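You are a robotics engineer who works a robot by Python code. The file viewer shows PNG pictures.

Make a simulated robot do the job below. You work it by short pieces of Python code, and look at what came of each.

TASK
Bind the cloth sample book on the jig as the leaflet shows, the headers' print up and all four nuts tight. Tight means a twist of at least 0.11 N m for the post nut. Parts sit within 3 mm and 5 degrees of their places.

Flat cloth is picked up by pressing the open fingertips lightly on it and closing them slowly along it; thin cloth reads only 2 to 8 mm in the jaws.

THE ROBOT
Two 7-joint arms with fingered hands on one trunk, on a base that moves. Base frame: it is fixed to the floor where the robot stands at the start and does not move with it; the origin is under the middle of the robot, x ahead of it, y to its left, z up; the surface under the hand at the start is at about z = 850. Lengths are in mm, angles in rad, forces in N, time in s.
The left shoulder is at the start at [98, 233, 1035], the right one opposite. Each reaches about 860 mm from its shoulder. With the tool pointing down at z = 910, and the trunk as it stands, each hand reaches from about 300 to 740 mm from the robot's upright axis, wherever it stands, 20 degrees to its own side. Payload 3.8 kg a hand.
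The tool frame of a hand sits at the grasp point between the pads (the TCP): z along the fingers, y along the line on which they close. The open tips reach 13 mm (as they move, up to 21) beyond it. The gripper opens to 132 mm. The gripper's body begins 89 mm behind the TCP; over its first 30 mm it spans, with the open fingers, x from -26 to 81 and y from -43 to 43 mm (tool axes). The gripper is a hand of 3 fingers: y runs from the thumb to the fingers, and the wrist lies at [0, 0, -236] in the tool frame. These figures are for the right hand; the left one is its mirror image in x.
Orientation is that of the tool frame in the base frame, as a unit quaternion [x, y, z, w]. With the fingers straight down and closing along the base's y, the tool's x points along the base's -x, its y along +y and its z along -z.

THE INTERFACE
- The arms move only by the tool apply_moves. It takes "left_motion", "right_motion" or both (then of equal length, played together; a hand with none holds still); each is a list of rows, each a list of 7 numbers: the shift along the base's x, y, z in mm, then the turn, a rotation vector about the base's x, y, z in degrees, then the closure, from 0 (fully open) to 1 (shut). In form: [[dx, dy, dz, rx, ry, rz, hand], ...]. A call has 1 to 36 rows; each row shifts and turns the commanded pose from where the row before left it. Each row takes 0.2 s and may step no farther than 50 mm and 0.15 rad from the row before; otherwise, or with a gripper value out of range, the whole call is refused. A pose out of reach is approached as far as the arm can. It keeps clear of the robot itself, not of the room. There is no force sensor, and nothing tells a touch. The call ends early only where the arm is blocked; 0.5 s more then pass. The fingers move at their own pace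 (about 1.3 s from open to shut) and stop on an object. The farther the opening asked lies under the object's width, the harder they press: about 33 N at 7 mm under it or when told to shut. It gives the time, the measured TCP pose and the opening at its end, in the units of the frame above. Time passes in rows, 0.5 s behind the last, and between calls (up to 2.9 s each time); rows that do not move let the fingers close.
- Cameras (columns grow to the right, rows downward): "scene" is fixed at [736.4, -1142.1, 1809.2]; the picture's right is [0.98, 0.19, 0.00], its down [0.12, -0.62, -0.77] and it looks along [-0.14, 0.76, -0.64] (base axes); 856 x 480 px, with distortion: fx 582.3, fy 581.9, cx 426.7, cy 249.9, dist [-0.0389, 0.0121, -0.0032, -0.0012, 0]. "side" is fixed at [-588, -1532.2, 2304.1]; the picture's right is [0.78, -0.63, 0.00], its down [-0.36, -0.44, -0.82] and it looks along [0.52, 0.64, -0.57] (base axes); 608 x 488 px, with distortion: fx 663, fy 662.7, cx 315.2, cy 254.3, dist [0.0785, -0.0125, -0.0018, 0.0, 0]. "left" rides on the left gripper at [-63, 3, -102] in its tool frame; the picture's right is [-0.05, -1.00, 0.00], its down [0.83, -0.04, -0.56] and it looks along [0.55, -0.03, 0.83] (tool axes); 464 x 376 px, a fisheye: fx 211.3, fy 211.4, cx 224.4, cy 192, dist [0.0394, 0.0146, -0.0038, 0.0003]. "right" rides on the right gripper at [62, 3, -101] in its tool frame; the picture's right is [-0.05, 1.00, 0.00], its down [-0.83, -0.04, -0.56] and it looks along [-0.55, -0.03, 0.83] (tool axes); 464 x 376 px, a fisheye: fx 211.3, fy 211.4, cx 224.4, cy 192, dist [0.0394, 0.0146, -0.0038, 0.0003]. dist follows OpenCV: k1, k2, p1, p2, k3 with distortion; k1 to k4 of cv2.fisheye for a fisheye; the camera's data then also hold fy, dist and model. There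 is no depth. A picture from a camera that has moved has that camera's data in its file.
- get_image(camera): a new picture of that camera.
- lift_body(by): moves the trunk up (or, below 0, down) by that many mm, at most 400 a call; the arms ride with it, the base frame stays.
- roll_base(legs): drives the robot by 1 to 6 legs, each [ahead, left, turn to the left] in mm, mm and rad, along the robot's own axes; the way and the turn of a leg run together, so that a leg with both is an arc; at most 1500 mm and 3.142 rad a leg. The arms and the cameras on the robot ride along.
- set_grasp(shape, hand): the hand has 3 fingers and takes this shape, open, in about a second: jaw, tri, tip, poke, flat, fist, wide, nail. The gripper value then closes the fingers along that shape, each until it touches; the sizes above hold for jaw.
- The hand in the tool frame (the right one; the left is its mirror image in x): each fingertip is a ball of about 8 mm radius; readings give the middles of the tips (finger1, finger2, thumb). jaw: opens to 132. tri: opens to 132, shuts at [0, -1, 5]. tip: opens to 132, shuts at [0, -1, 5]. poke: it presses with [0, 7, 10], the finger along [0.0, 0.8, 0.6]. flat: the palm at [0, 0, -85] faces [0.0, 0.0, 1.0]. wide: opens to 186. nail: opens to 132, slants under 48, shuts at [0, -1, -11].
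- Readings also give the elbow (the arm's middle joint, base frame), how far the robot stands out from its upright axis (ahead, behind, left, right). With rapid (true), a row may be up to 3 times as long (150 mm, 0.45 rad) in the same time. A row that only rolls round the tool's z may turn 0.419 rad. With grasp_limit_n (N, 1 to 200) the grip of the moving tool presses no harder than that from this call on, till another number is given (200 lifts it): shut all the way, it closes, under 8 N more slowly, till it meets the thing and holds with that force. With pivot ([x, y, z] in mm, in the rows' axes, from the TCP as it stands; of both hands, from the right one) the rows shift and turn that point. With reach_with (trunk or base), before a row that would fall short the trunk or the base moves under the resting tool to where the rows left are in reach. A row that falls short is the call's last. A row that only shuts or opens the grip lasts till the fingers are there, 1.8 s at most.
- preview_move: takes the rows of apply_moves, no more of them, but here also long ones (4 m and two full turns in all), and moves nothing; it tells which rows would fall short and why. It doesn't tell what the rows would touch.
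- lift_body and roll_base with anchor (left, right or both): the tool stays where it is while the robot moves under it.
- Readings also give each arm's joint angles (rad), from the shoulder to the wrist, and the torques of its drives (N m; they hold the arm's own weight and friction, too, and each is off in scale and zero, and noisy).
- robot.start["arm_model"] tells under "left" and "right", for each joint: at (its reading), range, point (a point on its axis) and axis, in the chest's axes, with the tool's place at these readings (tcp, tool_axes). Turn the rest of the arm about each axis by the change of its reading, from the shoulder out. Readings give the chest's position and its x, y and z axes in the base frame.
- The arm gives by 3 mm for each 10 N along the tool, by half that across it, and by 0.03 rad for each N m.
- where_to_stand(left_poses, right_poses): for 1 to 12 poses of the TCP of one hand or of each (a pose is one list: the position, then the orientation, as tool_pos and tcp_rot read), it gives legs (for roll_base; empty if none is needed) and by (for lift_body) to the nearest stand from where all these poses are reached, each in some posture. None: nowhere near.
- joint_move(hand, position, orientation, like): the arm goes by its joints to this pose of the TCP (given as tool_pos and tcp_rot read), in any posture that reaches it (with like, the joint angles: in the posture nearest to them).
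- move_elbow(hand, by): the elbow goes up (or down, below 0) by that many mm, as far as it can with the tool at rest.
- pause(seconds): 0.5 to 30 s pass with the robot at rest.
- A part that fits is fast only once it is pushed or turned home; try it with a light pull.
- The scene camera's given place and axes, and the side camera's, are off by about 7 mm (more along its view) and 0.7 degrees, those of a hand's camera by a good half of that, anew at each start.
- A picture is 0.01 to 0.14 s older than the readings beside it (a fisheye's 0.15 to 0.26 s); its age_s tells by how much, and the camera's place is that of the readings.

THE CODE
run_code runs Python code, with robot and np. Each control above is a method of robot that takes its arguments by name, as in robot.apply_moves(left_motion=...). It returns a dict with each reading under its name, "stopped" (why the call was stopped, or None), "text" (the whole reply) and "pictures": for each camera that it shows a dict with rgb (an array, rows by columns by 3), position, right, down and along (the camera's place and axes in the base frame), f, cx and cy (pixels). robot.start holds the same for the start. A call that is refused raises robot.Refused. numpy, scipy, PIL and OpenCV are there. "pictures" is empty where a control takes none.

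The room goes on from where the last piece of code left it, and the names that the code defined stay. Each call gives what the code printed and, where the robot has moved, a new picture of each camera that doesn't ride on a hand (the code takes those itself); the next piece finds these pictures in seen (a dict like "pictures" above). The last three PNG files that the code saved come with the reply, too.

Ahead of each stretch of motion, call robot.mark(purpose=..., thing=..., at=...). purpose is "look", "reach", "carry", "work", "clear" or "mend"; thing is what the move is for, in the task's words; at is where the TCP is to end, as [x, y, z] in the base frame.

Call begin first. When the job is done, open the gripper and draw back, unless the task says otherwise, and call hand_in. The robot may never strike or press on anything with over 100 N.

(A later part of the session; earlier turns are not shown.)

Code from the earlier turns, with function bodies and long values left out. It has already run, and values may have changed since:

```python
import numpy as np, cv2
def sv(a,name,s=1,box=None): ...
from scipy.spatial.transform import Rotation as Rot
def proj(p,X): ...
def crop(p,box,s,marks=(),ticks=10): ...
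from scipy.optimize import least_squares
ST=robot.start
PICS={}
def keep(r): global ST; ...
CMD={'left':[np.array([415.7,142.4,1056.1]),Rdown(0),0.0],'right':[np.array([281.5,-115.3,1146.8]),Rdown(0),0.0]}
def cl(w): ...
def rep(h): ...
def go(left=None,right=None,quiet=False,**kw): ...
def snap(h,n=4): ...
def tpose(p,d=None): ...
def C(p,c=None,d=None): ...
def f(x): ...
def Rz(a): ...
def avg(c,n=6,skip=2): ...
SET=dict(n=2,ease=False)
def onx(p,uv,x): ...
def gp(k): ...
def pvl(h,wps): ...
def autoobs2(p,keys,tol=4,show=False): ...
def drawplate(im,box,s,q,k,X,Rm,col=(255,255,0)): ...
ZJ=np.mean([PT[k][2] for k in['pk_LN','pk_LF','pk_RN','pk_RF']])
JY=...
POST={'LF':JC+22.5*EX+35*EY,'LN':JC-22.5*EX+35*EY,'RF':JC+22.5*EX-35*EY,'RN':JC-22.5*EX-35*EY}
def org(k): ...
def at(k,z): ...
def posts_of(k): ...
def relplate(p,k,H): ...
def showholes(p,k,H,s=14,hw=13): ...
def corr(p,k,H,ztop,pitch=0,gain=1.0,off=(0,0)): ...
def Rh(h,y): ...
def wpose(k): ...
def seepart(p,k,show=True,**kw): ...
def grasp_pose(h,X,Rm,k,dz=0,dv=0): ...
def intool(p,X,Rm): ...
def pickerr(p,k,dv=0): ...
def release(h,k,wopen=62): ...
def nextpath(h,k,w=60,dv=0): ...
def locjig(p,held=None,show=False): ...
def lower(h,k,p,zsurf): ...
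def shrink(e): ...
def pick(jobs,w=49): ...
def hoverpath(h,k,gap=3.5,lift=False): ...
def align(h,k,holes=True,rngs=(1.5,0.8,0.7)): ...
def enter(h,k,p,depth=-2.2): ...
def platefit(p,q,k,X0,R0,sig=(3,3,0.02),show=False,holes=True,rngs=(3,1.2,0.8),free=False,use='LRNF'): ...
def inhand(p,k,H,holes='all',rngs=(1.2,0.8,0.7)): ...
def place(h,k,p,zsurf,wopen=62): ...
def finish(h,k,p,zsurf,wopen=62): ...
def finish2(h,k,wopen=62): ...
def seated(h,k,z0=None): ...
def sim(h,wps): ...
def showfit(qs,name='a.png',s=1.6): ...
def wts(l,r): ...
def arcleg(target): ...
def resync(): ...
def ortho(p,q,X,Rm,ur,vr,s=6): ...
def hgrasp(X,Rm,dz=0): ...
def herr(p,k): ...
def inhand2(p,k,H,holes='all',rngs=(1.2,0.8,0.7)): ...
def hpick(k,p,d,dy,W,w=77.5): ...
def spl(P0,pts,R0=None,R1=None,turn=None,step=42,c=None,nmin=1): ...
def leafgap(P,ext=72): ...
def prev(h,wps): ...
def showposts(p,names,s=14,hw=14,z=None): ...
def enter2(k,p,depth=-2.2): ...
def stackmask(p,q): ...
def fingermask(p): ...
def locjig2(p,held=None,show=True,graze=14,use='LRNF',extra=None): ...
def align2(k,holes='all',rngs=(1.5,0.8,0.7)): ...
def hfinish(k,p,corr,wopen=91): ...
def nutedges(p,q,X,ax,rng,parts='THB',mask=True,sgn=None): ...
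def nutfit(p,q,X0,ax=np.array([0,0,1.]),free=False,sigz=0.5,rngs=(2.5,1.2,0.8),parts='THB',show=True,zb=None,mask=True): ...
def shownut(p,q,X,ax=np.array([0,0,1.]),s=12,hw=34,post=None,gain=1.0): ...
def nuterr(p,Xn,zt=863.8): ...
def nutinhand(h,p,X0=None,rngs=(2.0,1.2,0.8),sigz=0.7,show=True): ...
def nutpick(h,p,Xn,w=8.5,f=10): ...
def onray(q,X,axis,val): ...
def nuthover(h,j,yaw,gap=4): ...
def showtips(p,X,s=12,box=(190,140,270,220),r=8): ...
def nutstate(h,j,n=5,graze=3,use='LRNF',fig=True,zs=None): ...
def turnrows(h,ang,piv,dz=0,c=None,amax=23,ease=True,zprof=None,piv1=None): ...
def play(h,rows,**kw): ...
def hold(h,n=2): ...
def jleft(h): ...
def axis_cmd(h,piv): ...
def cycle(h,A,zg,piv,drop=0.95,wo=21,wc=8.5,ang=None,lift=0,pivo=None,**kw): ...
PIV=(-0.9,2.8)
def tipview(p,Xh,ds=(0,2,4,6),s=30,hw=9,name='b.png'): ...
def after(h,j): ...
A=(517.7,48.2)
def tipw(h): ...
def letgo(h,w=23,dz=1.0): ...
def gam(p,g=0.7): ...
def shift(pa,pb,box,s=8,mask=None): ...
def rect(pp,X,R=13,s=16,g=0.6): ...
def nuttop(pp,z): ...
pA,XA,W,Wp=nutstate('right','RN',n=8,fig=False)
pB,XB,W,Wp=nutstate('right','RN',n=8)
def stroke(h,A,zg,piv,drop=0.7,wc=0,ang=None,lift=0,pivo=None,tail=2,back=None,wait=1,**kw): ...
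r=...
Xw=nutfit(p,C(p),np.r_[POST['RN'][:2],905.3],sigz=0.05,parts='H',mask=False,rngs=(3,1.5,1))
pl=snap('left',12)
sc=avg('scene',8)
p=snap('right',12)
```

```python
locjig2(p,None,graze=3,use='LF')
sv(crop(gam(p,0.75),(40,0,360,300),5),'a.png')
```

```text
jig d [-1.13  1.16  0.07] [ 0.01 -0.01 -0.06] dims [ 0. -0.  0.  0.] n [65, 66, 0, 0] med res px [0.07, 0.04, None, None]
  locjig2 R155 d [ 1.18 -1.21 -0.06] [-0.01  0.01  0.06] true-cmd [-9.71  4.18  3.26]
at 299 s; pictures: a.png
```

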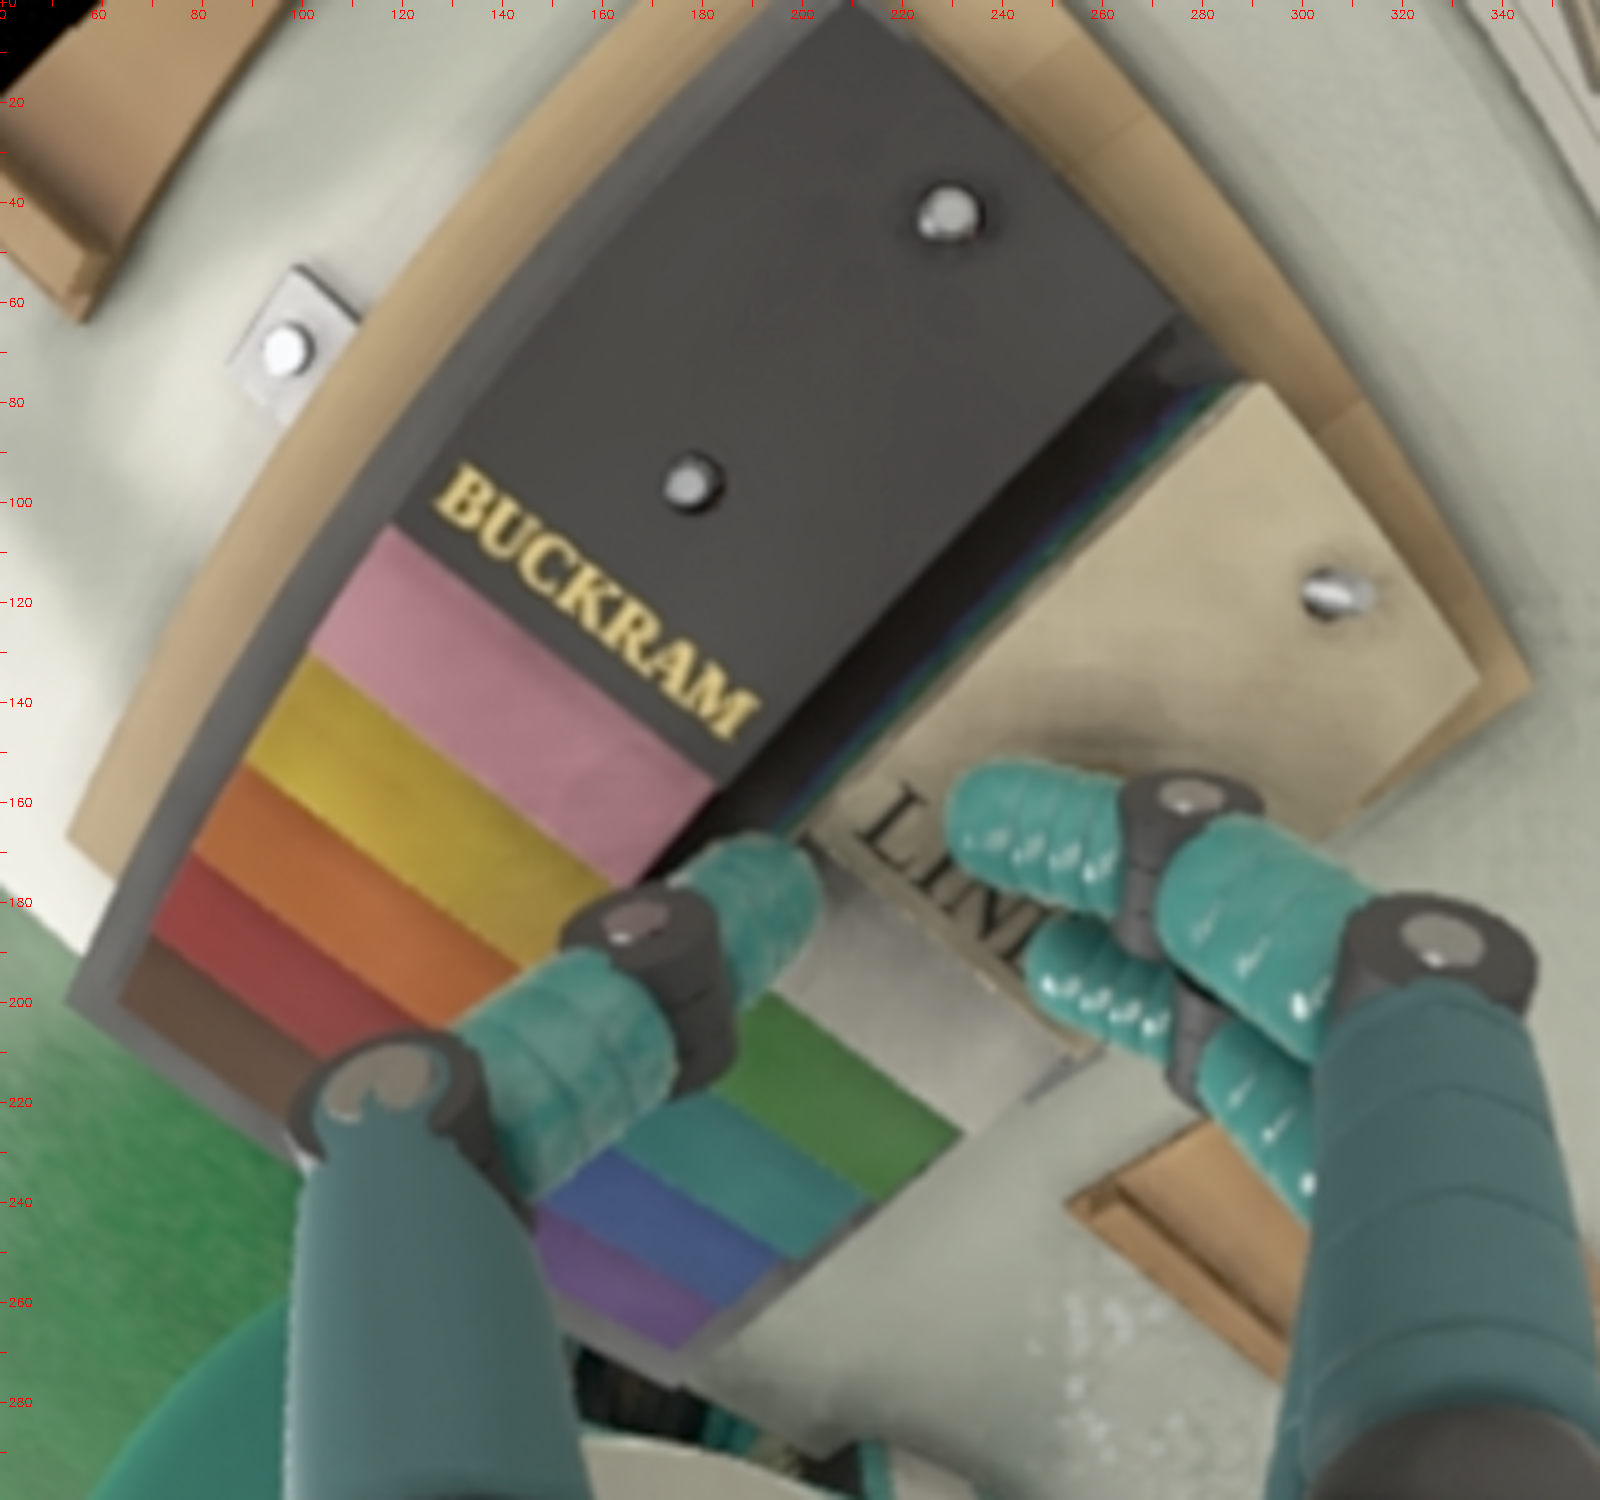

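```python
JC2=(POST['LF']+POST['RF'])/2   # book origin: between the far posts, at jig top
def bk(u,v,z): return np.array([u,v,z-ZJ])
zs=dict(board=868.1,brown=872.1,red=876.1,orange=880.1,yellow=884.1,pink=888.1,black=891.7)
obs=[(bk(-72.6,63,891.7),(117.5,104)),(bk(-72.6,7,891.7),(183,157.3)),(bk(12,7,891.7),(274.5,62.5)),(bk(0,35,891.7),(229.3,42.7)),(bk(-45,35,891.7),(178.2,96.3)),
 (bk(12,-7,891.7),(292,76)),(bk(12,-63,891.7),(335.5,135.2)),(bk(0,-35,891.7),(305.5,118.2)),(bk(-195,75,868.1),(52.7,199.7)),(bk(-195,-75,868.1),(175,277)),
 (bk(-94.6,63,888.1),(101.5,130)),(bk(-116.6,63,884.1),(88.7,151.5)),(bk(-138.3,63,880.1),(78.3,169.7)),(bk(-160.4,63,876.1),(70,185.7)),(bk(-182.6,63,872.1),(63,199.7)),
 (bk(-94.6,-63,888.1),(232.3,226.3)),(bk(-116.6,-63,884.1),(213.7,239.3)),(bk(-138.3,-63,880.1),(199,251.5)),(bk(-160.4,-63,876.1),(184.5,261.5)),(bk(-182.6,-63,872.1),(175,270))]
Mb=np.array([o[0] for o in obs]); Ub=np.array([o[1] for o in obs],float); q=C(p)
def bookW(x,M): return JC2+(np.array(x[:3])+M@Rot.from_rotvec(x[3:6]).as_matrix().T)@Rz(JY).T
so=least_squares(lambda x:(proj(q,bookW(x,Mb))-Ub).ravel(),[0,0,3,0,0.2,0],loss='soft_l1',x_scale=[1,1,1,.01,.01,.01]); xb=so.x
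print('shift',xb[:3],'rot',np.degrees(xb[3:]),'res',np.round(so.fun.reshape(-1,2),1).tolist())
def J(W): return (np.array(W)-JC2)@Rz(JY)
for nm,M in (('board FL',bk(20,75,ZJ)),('board FR',bk(20,-75,ZJ)),('board NL',bk(-195,75,ZJ)),('board NR',bk(-195,-75,ZJ)),('LF bottom',bk(0,35,ZJ)),('RF bottom',bk(0,-35,ZJ)),('LN bottom',bk(-45,35,ZJ)),('RN bottom',bk(-45,-35,ZJ)),('nut top',bk(-45,-35,905.3))):
    print(nm,J(bookW(xb,M[None])[0]).round(1),'was',M)
P,R=tpose(p); print('TCP',J(P),'cmd',J(CMD['right'][0]))
Rb=Rot.from_rotvec(xb[3:]).as_matrix()
for t in p['tips']: W=P+R@t; print('tip',J(W).round(1),'in book frame',((J(W)-xb[:3])@Rb).round(1))
print('tool x,y in jig',R[:,0]@Rz(JY),R[:,1]@Rz(JY))
e=proj(C(pl),bookW(xb,np.array([bk(20,75,868.1),bk(12,63,891.7),bk(-72.6,63,891.7),bk(-72.6,7,891.7),bk(12,-63,891.7),bk(-45,-35,905.3),bk(-45,35,891.7),bk(0,35,891.7),bk(0,-35,891.7)])))
sv(crop(gam(pl),(350,150,440,240),12,marks=e),'a.png')
```

```text
shift [-0.49 -3.    5.5 ] rot [0.7  9.33 3.97] res [[-1.2, -2.2], [0.4, -1.2], [0.9, -0.9], [0.5, -1.3], [-0.1, -1.1], [-2.4, 2.1], [-1.5, 2.7], [-3.2, 3.0], [0.7, 1.3], [-0.2, -0.4], [-0.9, -2.1], [-0.4, -0.8], [0.6, 0.4], [1.2, 1.4], [2.1, 2.1], [1.0, 1.8], [1.3, 1.4], [-0.0, -0.0], [0.2, -0.5], [-2.9, -0.8]]
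board FL [14.1 73.2  3.6] was [20. 75.  0.]
board FR [ 24.3 -76.4   0.9] was [ 20. -75.   0.]
board NL [-197.5   58.2   38.4] was [-195.   75.    0.]
board NR [-187.3  -91.5   35.7] was [-195.  -75.    0.]
LF bottom [-2.9 31.9  6.1] was [ 0. 35.  0.]
RF bottom [  1.9 -37.9   4.9] was [  0. -35.   0.]
LN bottom [-47.2  28.8  13.4] was [-45.  35.   0.]
RN bottom [-42.4 -41.1  12.2] was [-45. -35.   0.]
nut top [-35.7 -41.3  52.8] was [-45.   -35.    41.24]
TCP [-55.02 -27.12  59.3 ] cmd [-45.91 -32.47  56.04]
tip [-38.6 -25.5  57.5] in book frame [-47.5 -18.9  45.3]
tip [-45.6 -51.3  55. ] in book frame [-55.8 -44.2  41.8]
tip [-71.7 -13.8  55.8] in book frame [-79.   -5.1  38.2]
tool x,y in jig [ 0.63  0.78 -0.  ] [ 0.78 -0.63 -0.01]
at 299 s; pictures: a.png
```

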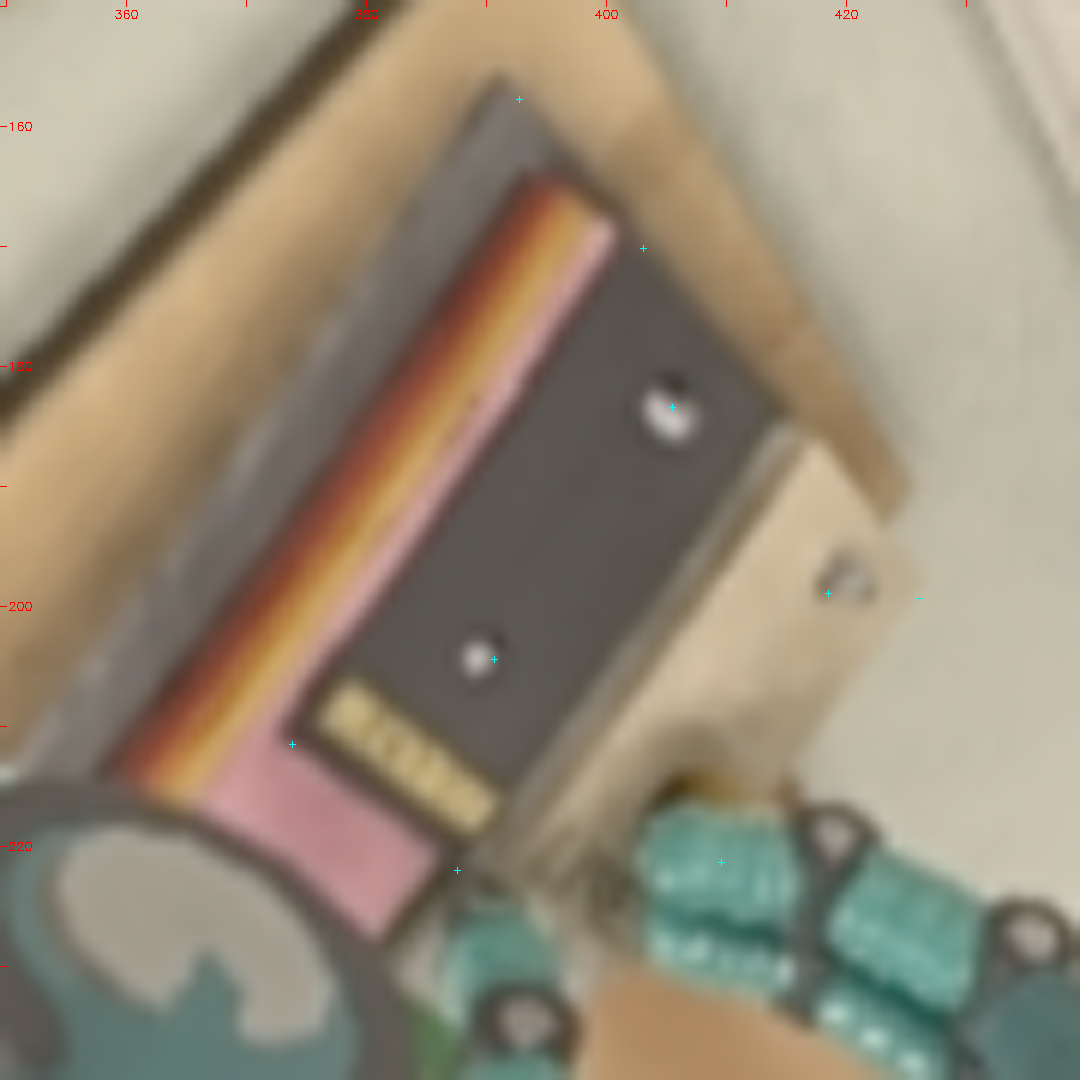

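```python
ty=CMD['right'][1][:,1].copy(); ty[2]=0
robot.mark(purpose='mend',thing='let the tipped book down onto the jig',at=(CMD['right'][0]-ty*26+[0,0,-8]).tolist())
go(right=[dict(d=-ty*14+[0,0,-2],n=5,ease=False),SET])
def bookfit(p,x0,show=True):
    Rb=Rz(JY)@Rot.from_rotvec(x0[3:]).as_matrix(); out={}
    for k,M in (('black',bk(0,35,891.7)),('linen',bk(0,-35,891.7))):
        X,Rm=platefit(p,C(p),k,bookW(x0,M[None])[0],Rb,sig=(5,5,0.1),holes=False,show=show,rngs=(5,3,1.5,1.0)); out[k]=(X,Rm)
        print('   ',k,'far hole',(J(X)-M).round(1),'rot',Rot.from_matrix(Rz(JY).T@Rm).as_rotvec(degrees=True).round(1))
    return out
def twoviews(name='a.png'):
    p=snap('right',8); pl=snap('left',8)
    sv(np.hstack([cv2.resize(gam(p,0.8)['rgb'][:320,20:420],None,fx=2.5,fy=2.5,interpolation=cv2.INTER_CUBIC),crop(gam(pl,0.8),(310,130,464,290),5)]),name); return p,pl
p,pl=twoviews()
```

```text
right t 300.5 pos [497.7  58.2 920.1] err [-6.16  0.44  2.  ] rot err [-0.36 -0.07 -0.43] yaw -122.0 w 30.5 tips [[11.2, 38.0, 7.6], [-12.2, 16.9, 3.4], [-0.1, -21.3, 3.7]] q [1.77, 0.492, -1.127, 1.974, 1.532, -1.738, 2.925] tau [12.91, 3.53, 5.58, 0.03, -0.25, 0.11, 0.0] stop None
at 301 s; pictures: scene, side, a.png
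```

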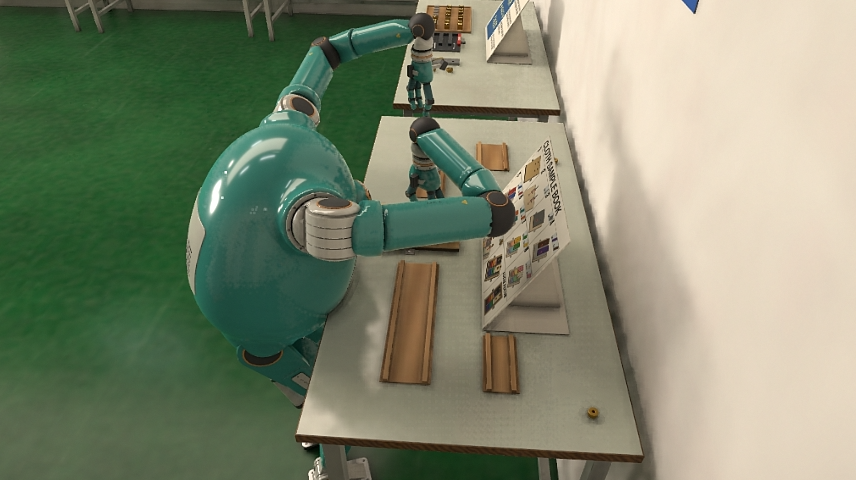

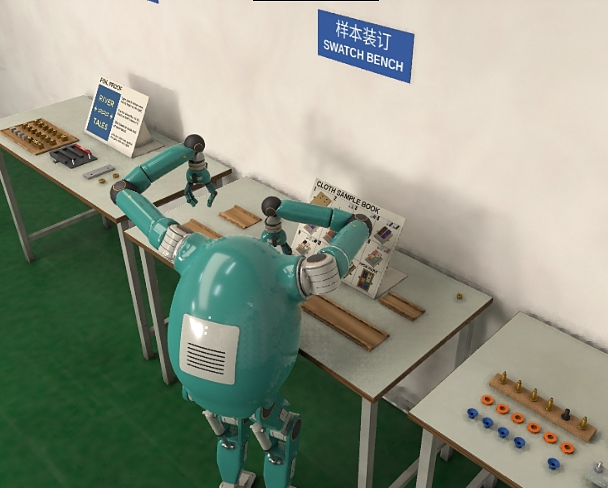

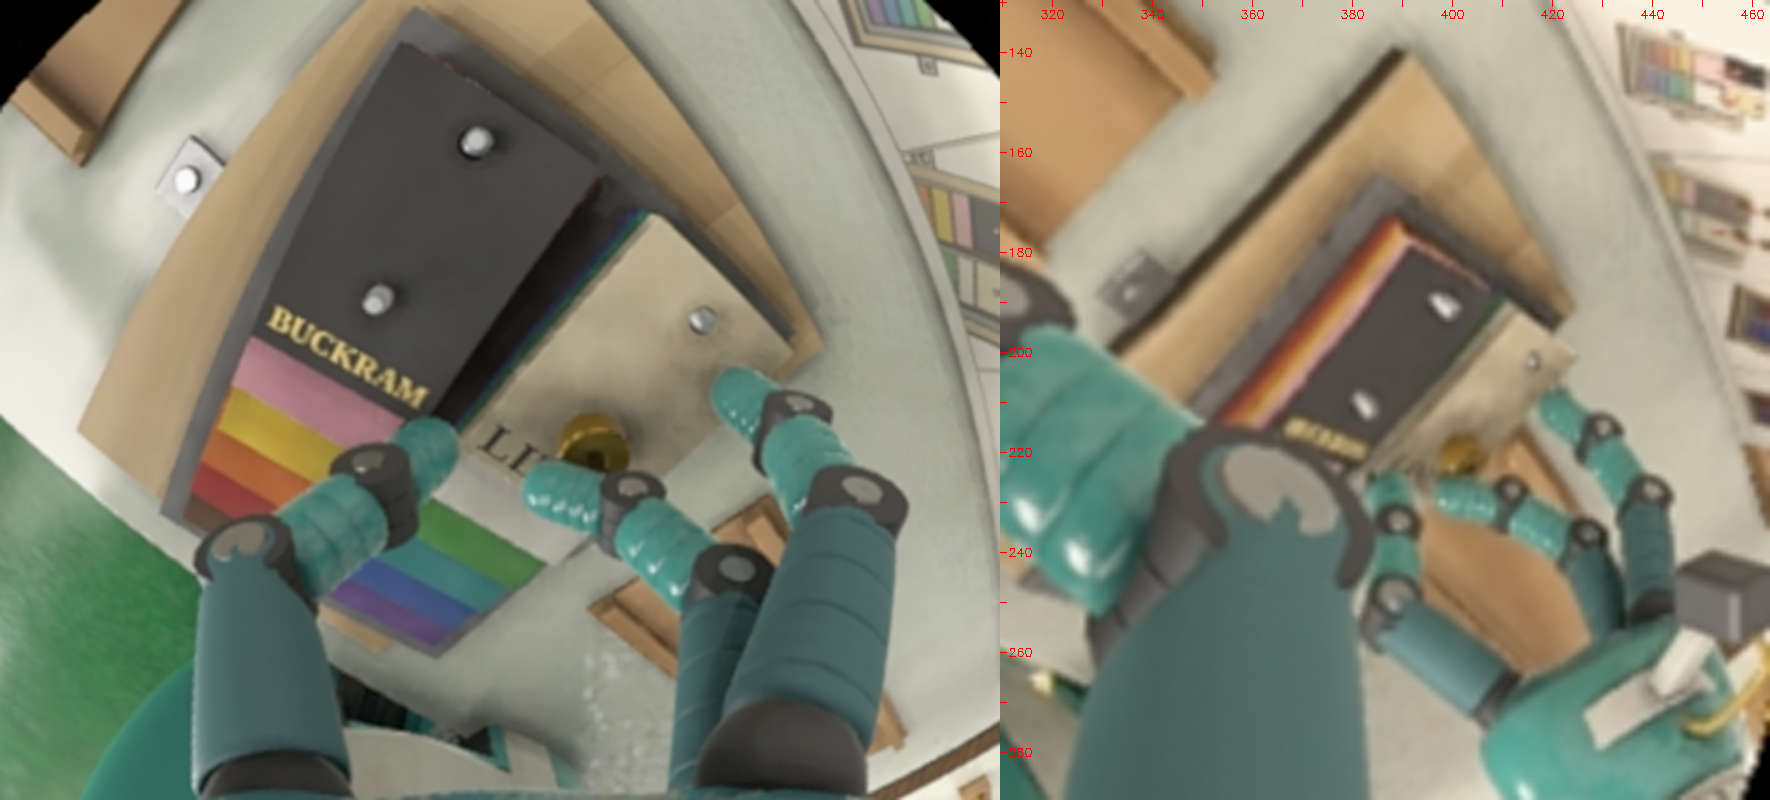

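```python
r=keep(robot.pause(seconds=1.0)); rep('right')
p,pl=twoviews(); locjig2(p,None,graze=3,use='LF')
sv(crop(gam(p,0.75),(40,0,360,300),5),'b.png')
```

```text
right t 301.8 pos [501.5  58.5 920.2] err [-2.36  0.74  2.1 ] rot err [-0.14 -0.21 -0.12] yaw -121.7 w 25.6 tips [[11.3, 21.1, 5.0], [-12.2, 16.9, 3.4], [-0.1, -21.3, 3.7]] q [1.768, 0.497, -1.127, 1.974, 1.532, -1.737, 2.913] tau [13.06, 4.09, 3.97, -0.4, -0.42, -1.11, 0.04] stop None
jig d [-0.14  0.3   0.07] [ 0.04 -0.03 -0.02] dims [ 0. -0.  0.  0.] n [64, 62, 0, 0] med res px [0.06, 0.04, None, None]
  locjig2 R158 d [ 0.19 -0.28 -0.02] [-0.04  0.03  0.02] true-cmd [-2.76  1.06  1.8 ]
at 302 s; pictures: scene, side, a.png, b.png
```

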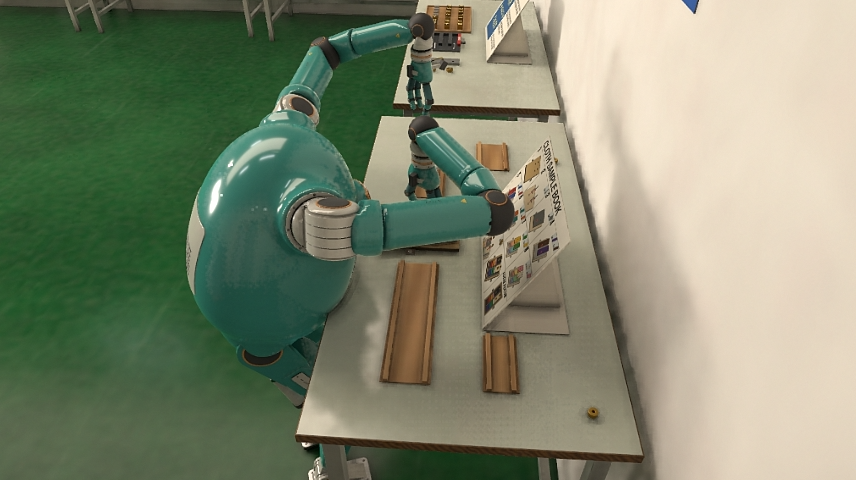

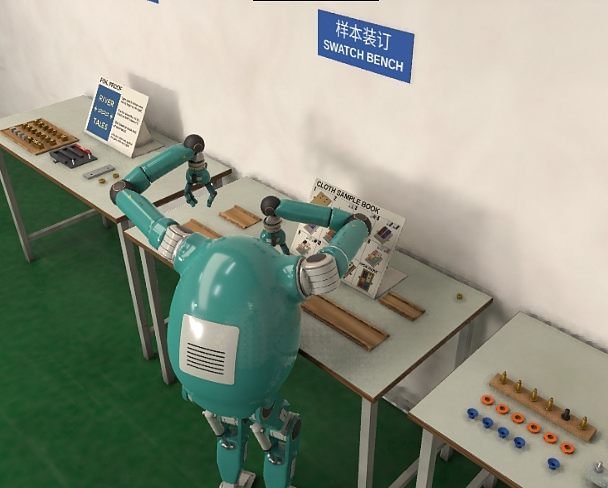

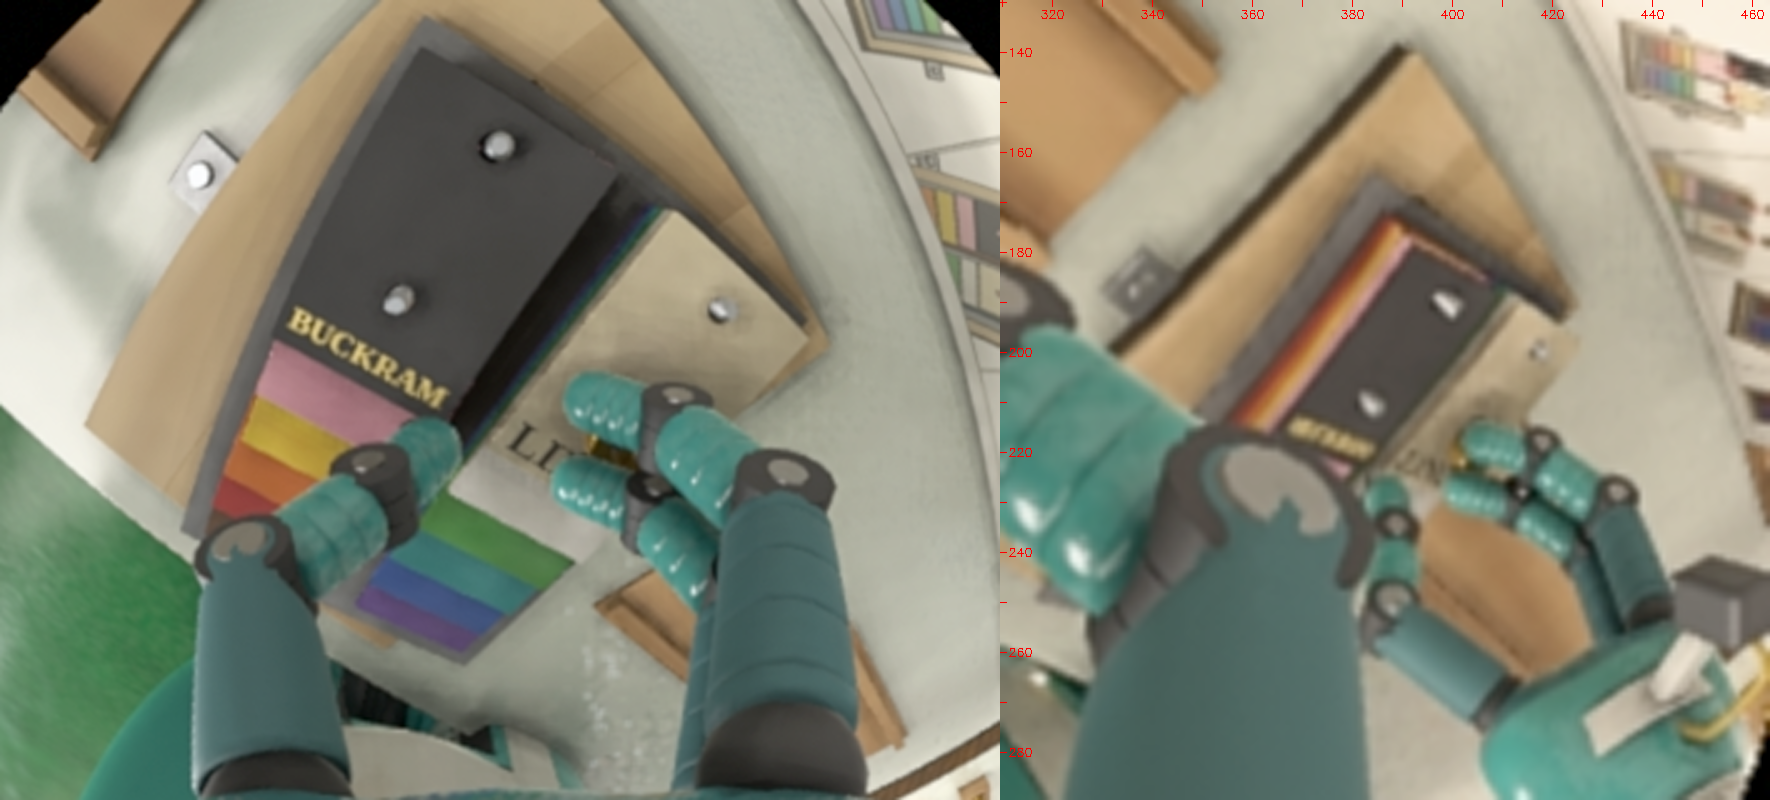

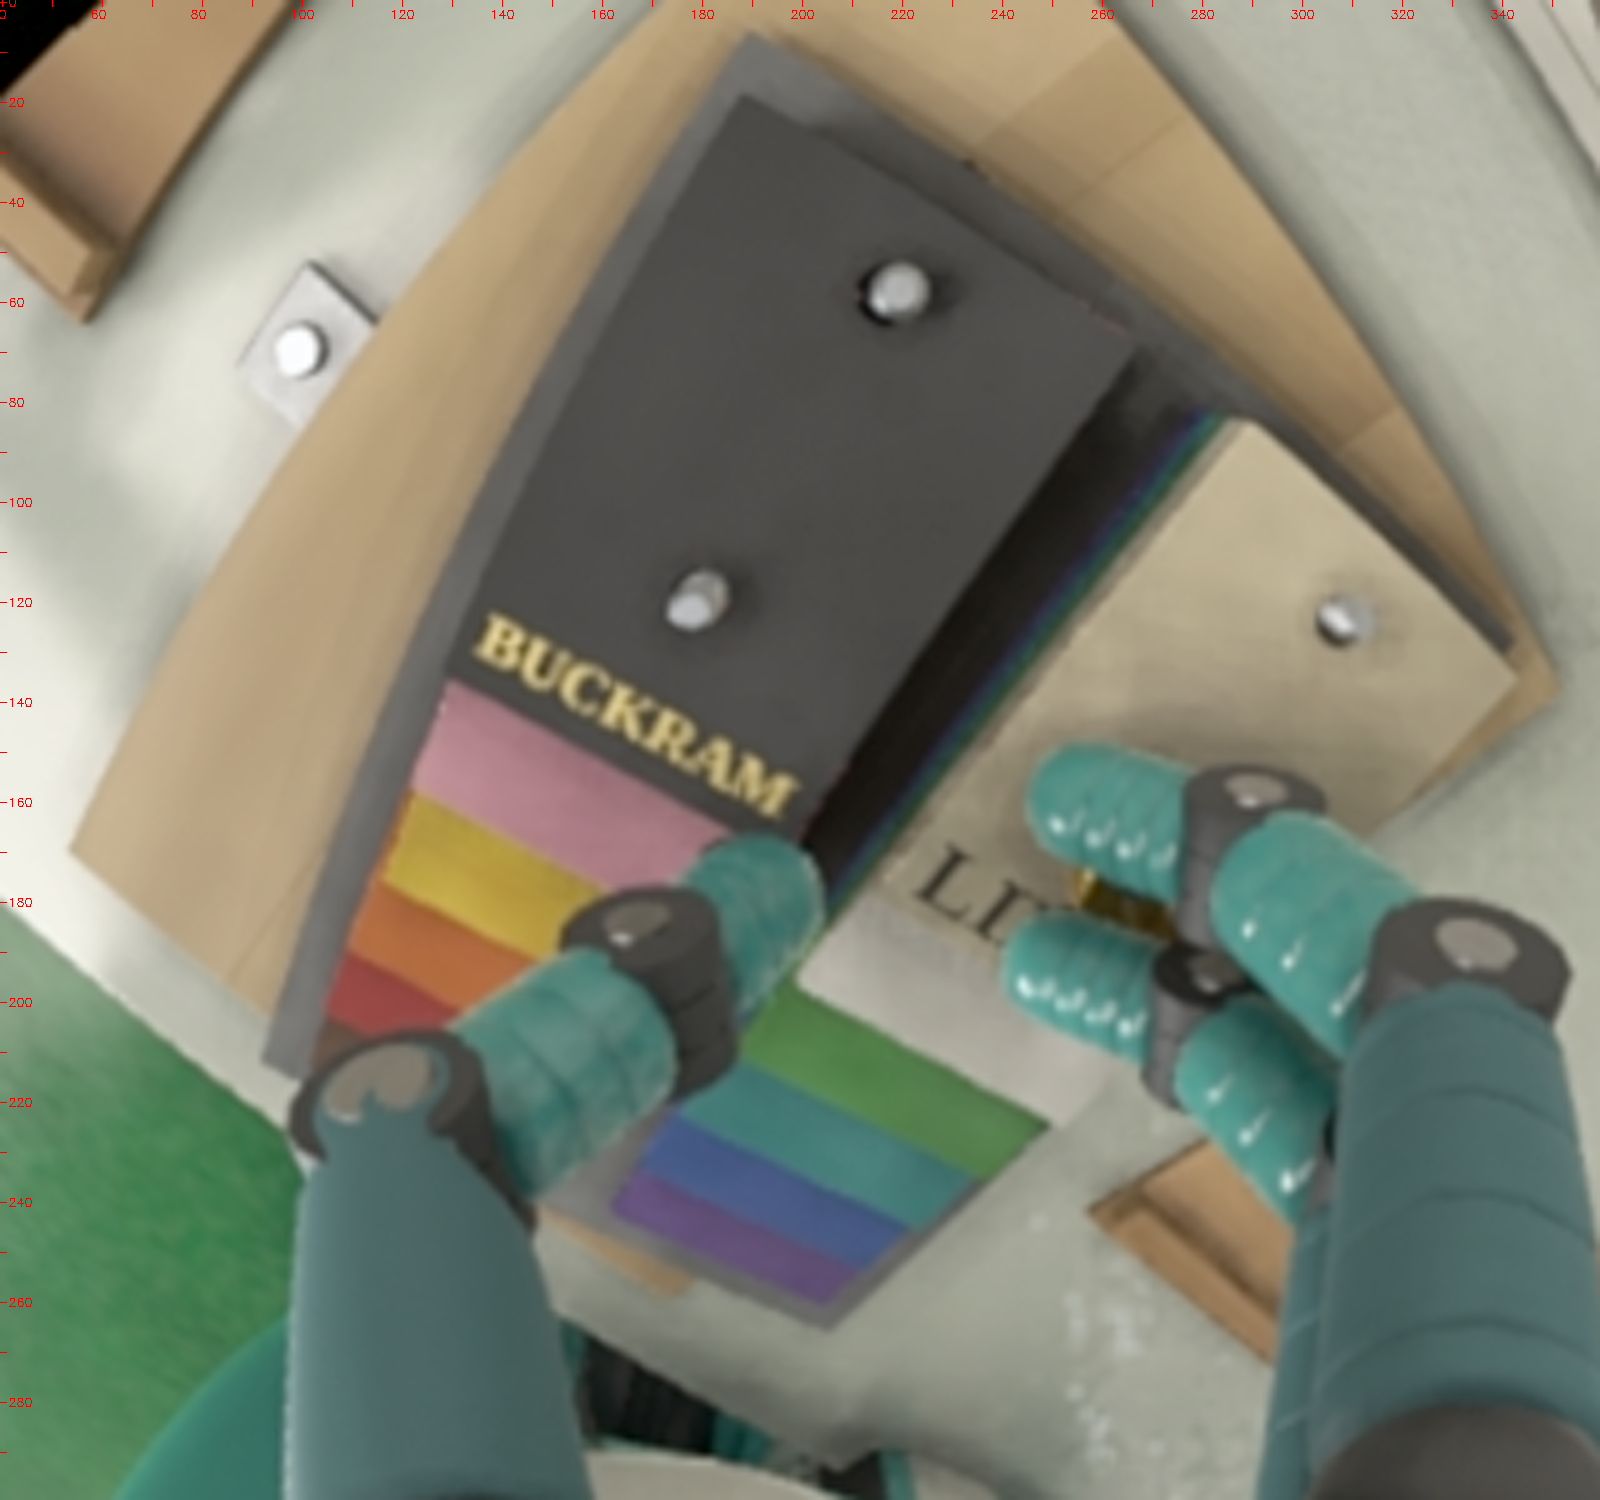

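```python
obs=[(bk(-72.6,63,891.7),(129.3,135.5)),(bk(12,63,891.7),(188.3,18.3)),(bk(12,7,891.7),(266.5,68)),(bk(0,35,891.7),(218,58.5)),(bk(-45,35,891.7),(179.5,118.3)),(bk(20,75,868.1),(189.7,6)),
 (bk(12,-7,891.7),(290,83.3)),(bk(12,-63,891.7),(342.7,135.5)),(bk(0,-35,891.7),(307.3,123.3)),(bk(-195,75,868.1),(92,211.5)),(bk(-195,-75,868.1),(205.3,265.3)),(bk(20,-75,868.1),(342.7,127.5)),
 (bk(-94.6,63,888.1),(122,157.3)),(bk(-116.6,63,884.1),(115.7,175.5)),(bk(-138.3,63,880.1),(109.5,190)),(bk(-160.4,63,876.1),(104.5,202.3)),
 (bk(-94.6,-63,888.1),(249.5,225)),(bk(-94.6,-7,888.1),(198.7,196)),(bk(-116.6,-63,884.1),(236.5,235.5)),(bk(-138.3,-63,880.1),(223.5,245.3)),(bk(-182.6,-63,872.1),(204.5,260.3)),(bk(-182.6,-7,872.1),(161.7,241.5))]
Mb=np.array([o[0] for o in obs]); Ub=np.array([o[1] for o in obs],float); q=C(p)
so=least_squares(lambda x:(proj(q,bookW(x,Mb))-Ub).ravel(),[-8,0,3,0,0,0.2],loss='soft_l1',x_scale=[1,1,1,.01,.01,.01]); xb=so.x
print('shift',xb[:3],'rot',np.degrees(xb[3:]),'res',np.round(so.fun.reshape(-1,2),1).tolist())
def bookrep(xb):
    for nm,M in (('board FL',bk(20,75,ZJ)),('board FR',bk(20,-75,ZJ)),('board NL',bk(-195,75,ZJ)),('board NR',bk(-195,-75,ZJ)),('LF bottom',bk(0,35,ZJ)),('RF bottom',bk(0,-35,ZJ)),('LN bottom',bk(-45,35,ZJ)),('RN bottom',bk(-45,-35,ZJ)),('nut top',bk(-45,-35,905.3))):
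        print(nm,J(bookW(xb,M[None])[0]).round(1),'off',(J(bookW(xb,M[None])[0])-M).round(1))
bookrep(xb)
P,R=tpose(p); print('TCP',J(P),'cmd',J(CMD['right'][0]))
Rb=Rot.from_rotvec(xb[3:]).as_matrix()
for t in p['tips']: W=P+R@t; print('tip',J(W).round(1),'in book frame',((J(W)-xb[:3])@Rb).round(1))
```

```text
shift [-5.72 -1.24  5.15] rot [ 0.45 -0.68 14.25] res [[-1.6, -2.6], [0.9, -0.8], [2.1, 2.0], [0.5, 0.6], [0.8, 1.1], [-3.8, -0.2], [-3.9, 0.6], [-0.9, -0.5], [-1.8, 0.8], [1.3, 1.7], [2.1, 0.3], [0.6, -0.9], [-2.1, -2.2], [-1.6, -1.9], [0.2, -1.1], [1.6, -0.1], [2.5, 0.1], [-0.9, 1.0], [0.9, 0.5], [1.3, -0.2], [-0.6, -0.2], [-1.0, 0.1]]
board FL [-4.8 76.4  5.9] off [-24.8   1.4   5.9]
board FR [ 32.1 -69.    4.9] off [12.1  6.   4.9]
board NL [-213.2   23.5    3.1] off [-18.2 -51.5   3.1]
board NR [-176.3 -121.9    2.2] off [ 18.7 -46.9   2.2]
LF bottom [-14.3  32.7   5.4] off [-14.3  -2.3   5.4]
RF bottom [  2.9 -35.2   4.9] off [ 2.9 -0.2  4.9]
LN bottom [-58.   21.6   4.8] off [-13.  -13.4   4.8]
RN bottom [-40.7 -46.2   4.4] off [  4.3 -11.2   4.4]
nut top [-41.2 -46.6  45.6] off [  3.8 -11.6   4.4]
TCP [-59.44 -22.33  55.84] cmd [-56.83 -23.72  54.04]
tip [-35.9 -26.8  50.9] in book frame [-35.  -17.1  46.3]
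tip [-53.9 -42.4  52.5] in book frame [-56.3 -27.8  48.3]
tip [-76.1  -9.   52.1] in book frame [-69.5  10.   47.7]
at 302 s; pictures: none, as the robot has not moved
```

```python
robot.mark(purpose='mend',thing='lift the hand off the book',at=(CMD['right'][0]+[0,0,40]).tolist())
go(right=[dict(d=(0,0,12),n=2),dict(d=(0,0,28),n=2,turn=0),SET])
p,pl=twoviews(); locjig2(p,None,graze=3,use='LF')
sv(crop(gam(p,0.75),(60,20,340,270),6),'b.png')
```

```text
right t 303.5 pos [503.8  58.2 958.5] err [-0.06  0.44  0.4 ] rot err [-0.3  -0.17 -0.12] yaw -121.7 w 26.2 tips [[11.3, 21.1, 5.0], [-11.5, 21.4, 6.7], [-0.1, -21.3, 3.7]] q [1.897, 0.545, -1.141, 1.963, 1.662, -1.698, 2.911] tau [14.17, 3.46, 6.2, -0.41, 0.02, -0.11, 0.07] stop None
jig d [-0.06 -0.56  0.03] [ 0.02 -0.02 -0.03] dims [-0. -0.  0.  0.] n [70, 73, 0, 0] med res px [0.07, 0.03, None, None]
  locjig2 R160 d [ 0.11  0.56 -0.  ] [-0.02  0.02  0.03] true-cmd [0.26 0.83 0.05]
at 304 s; pictures: scene, side, a.png, b.png
```

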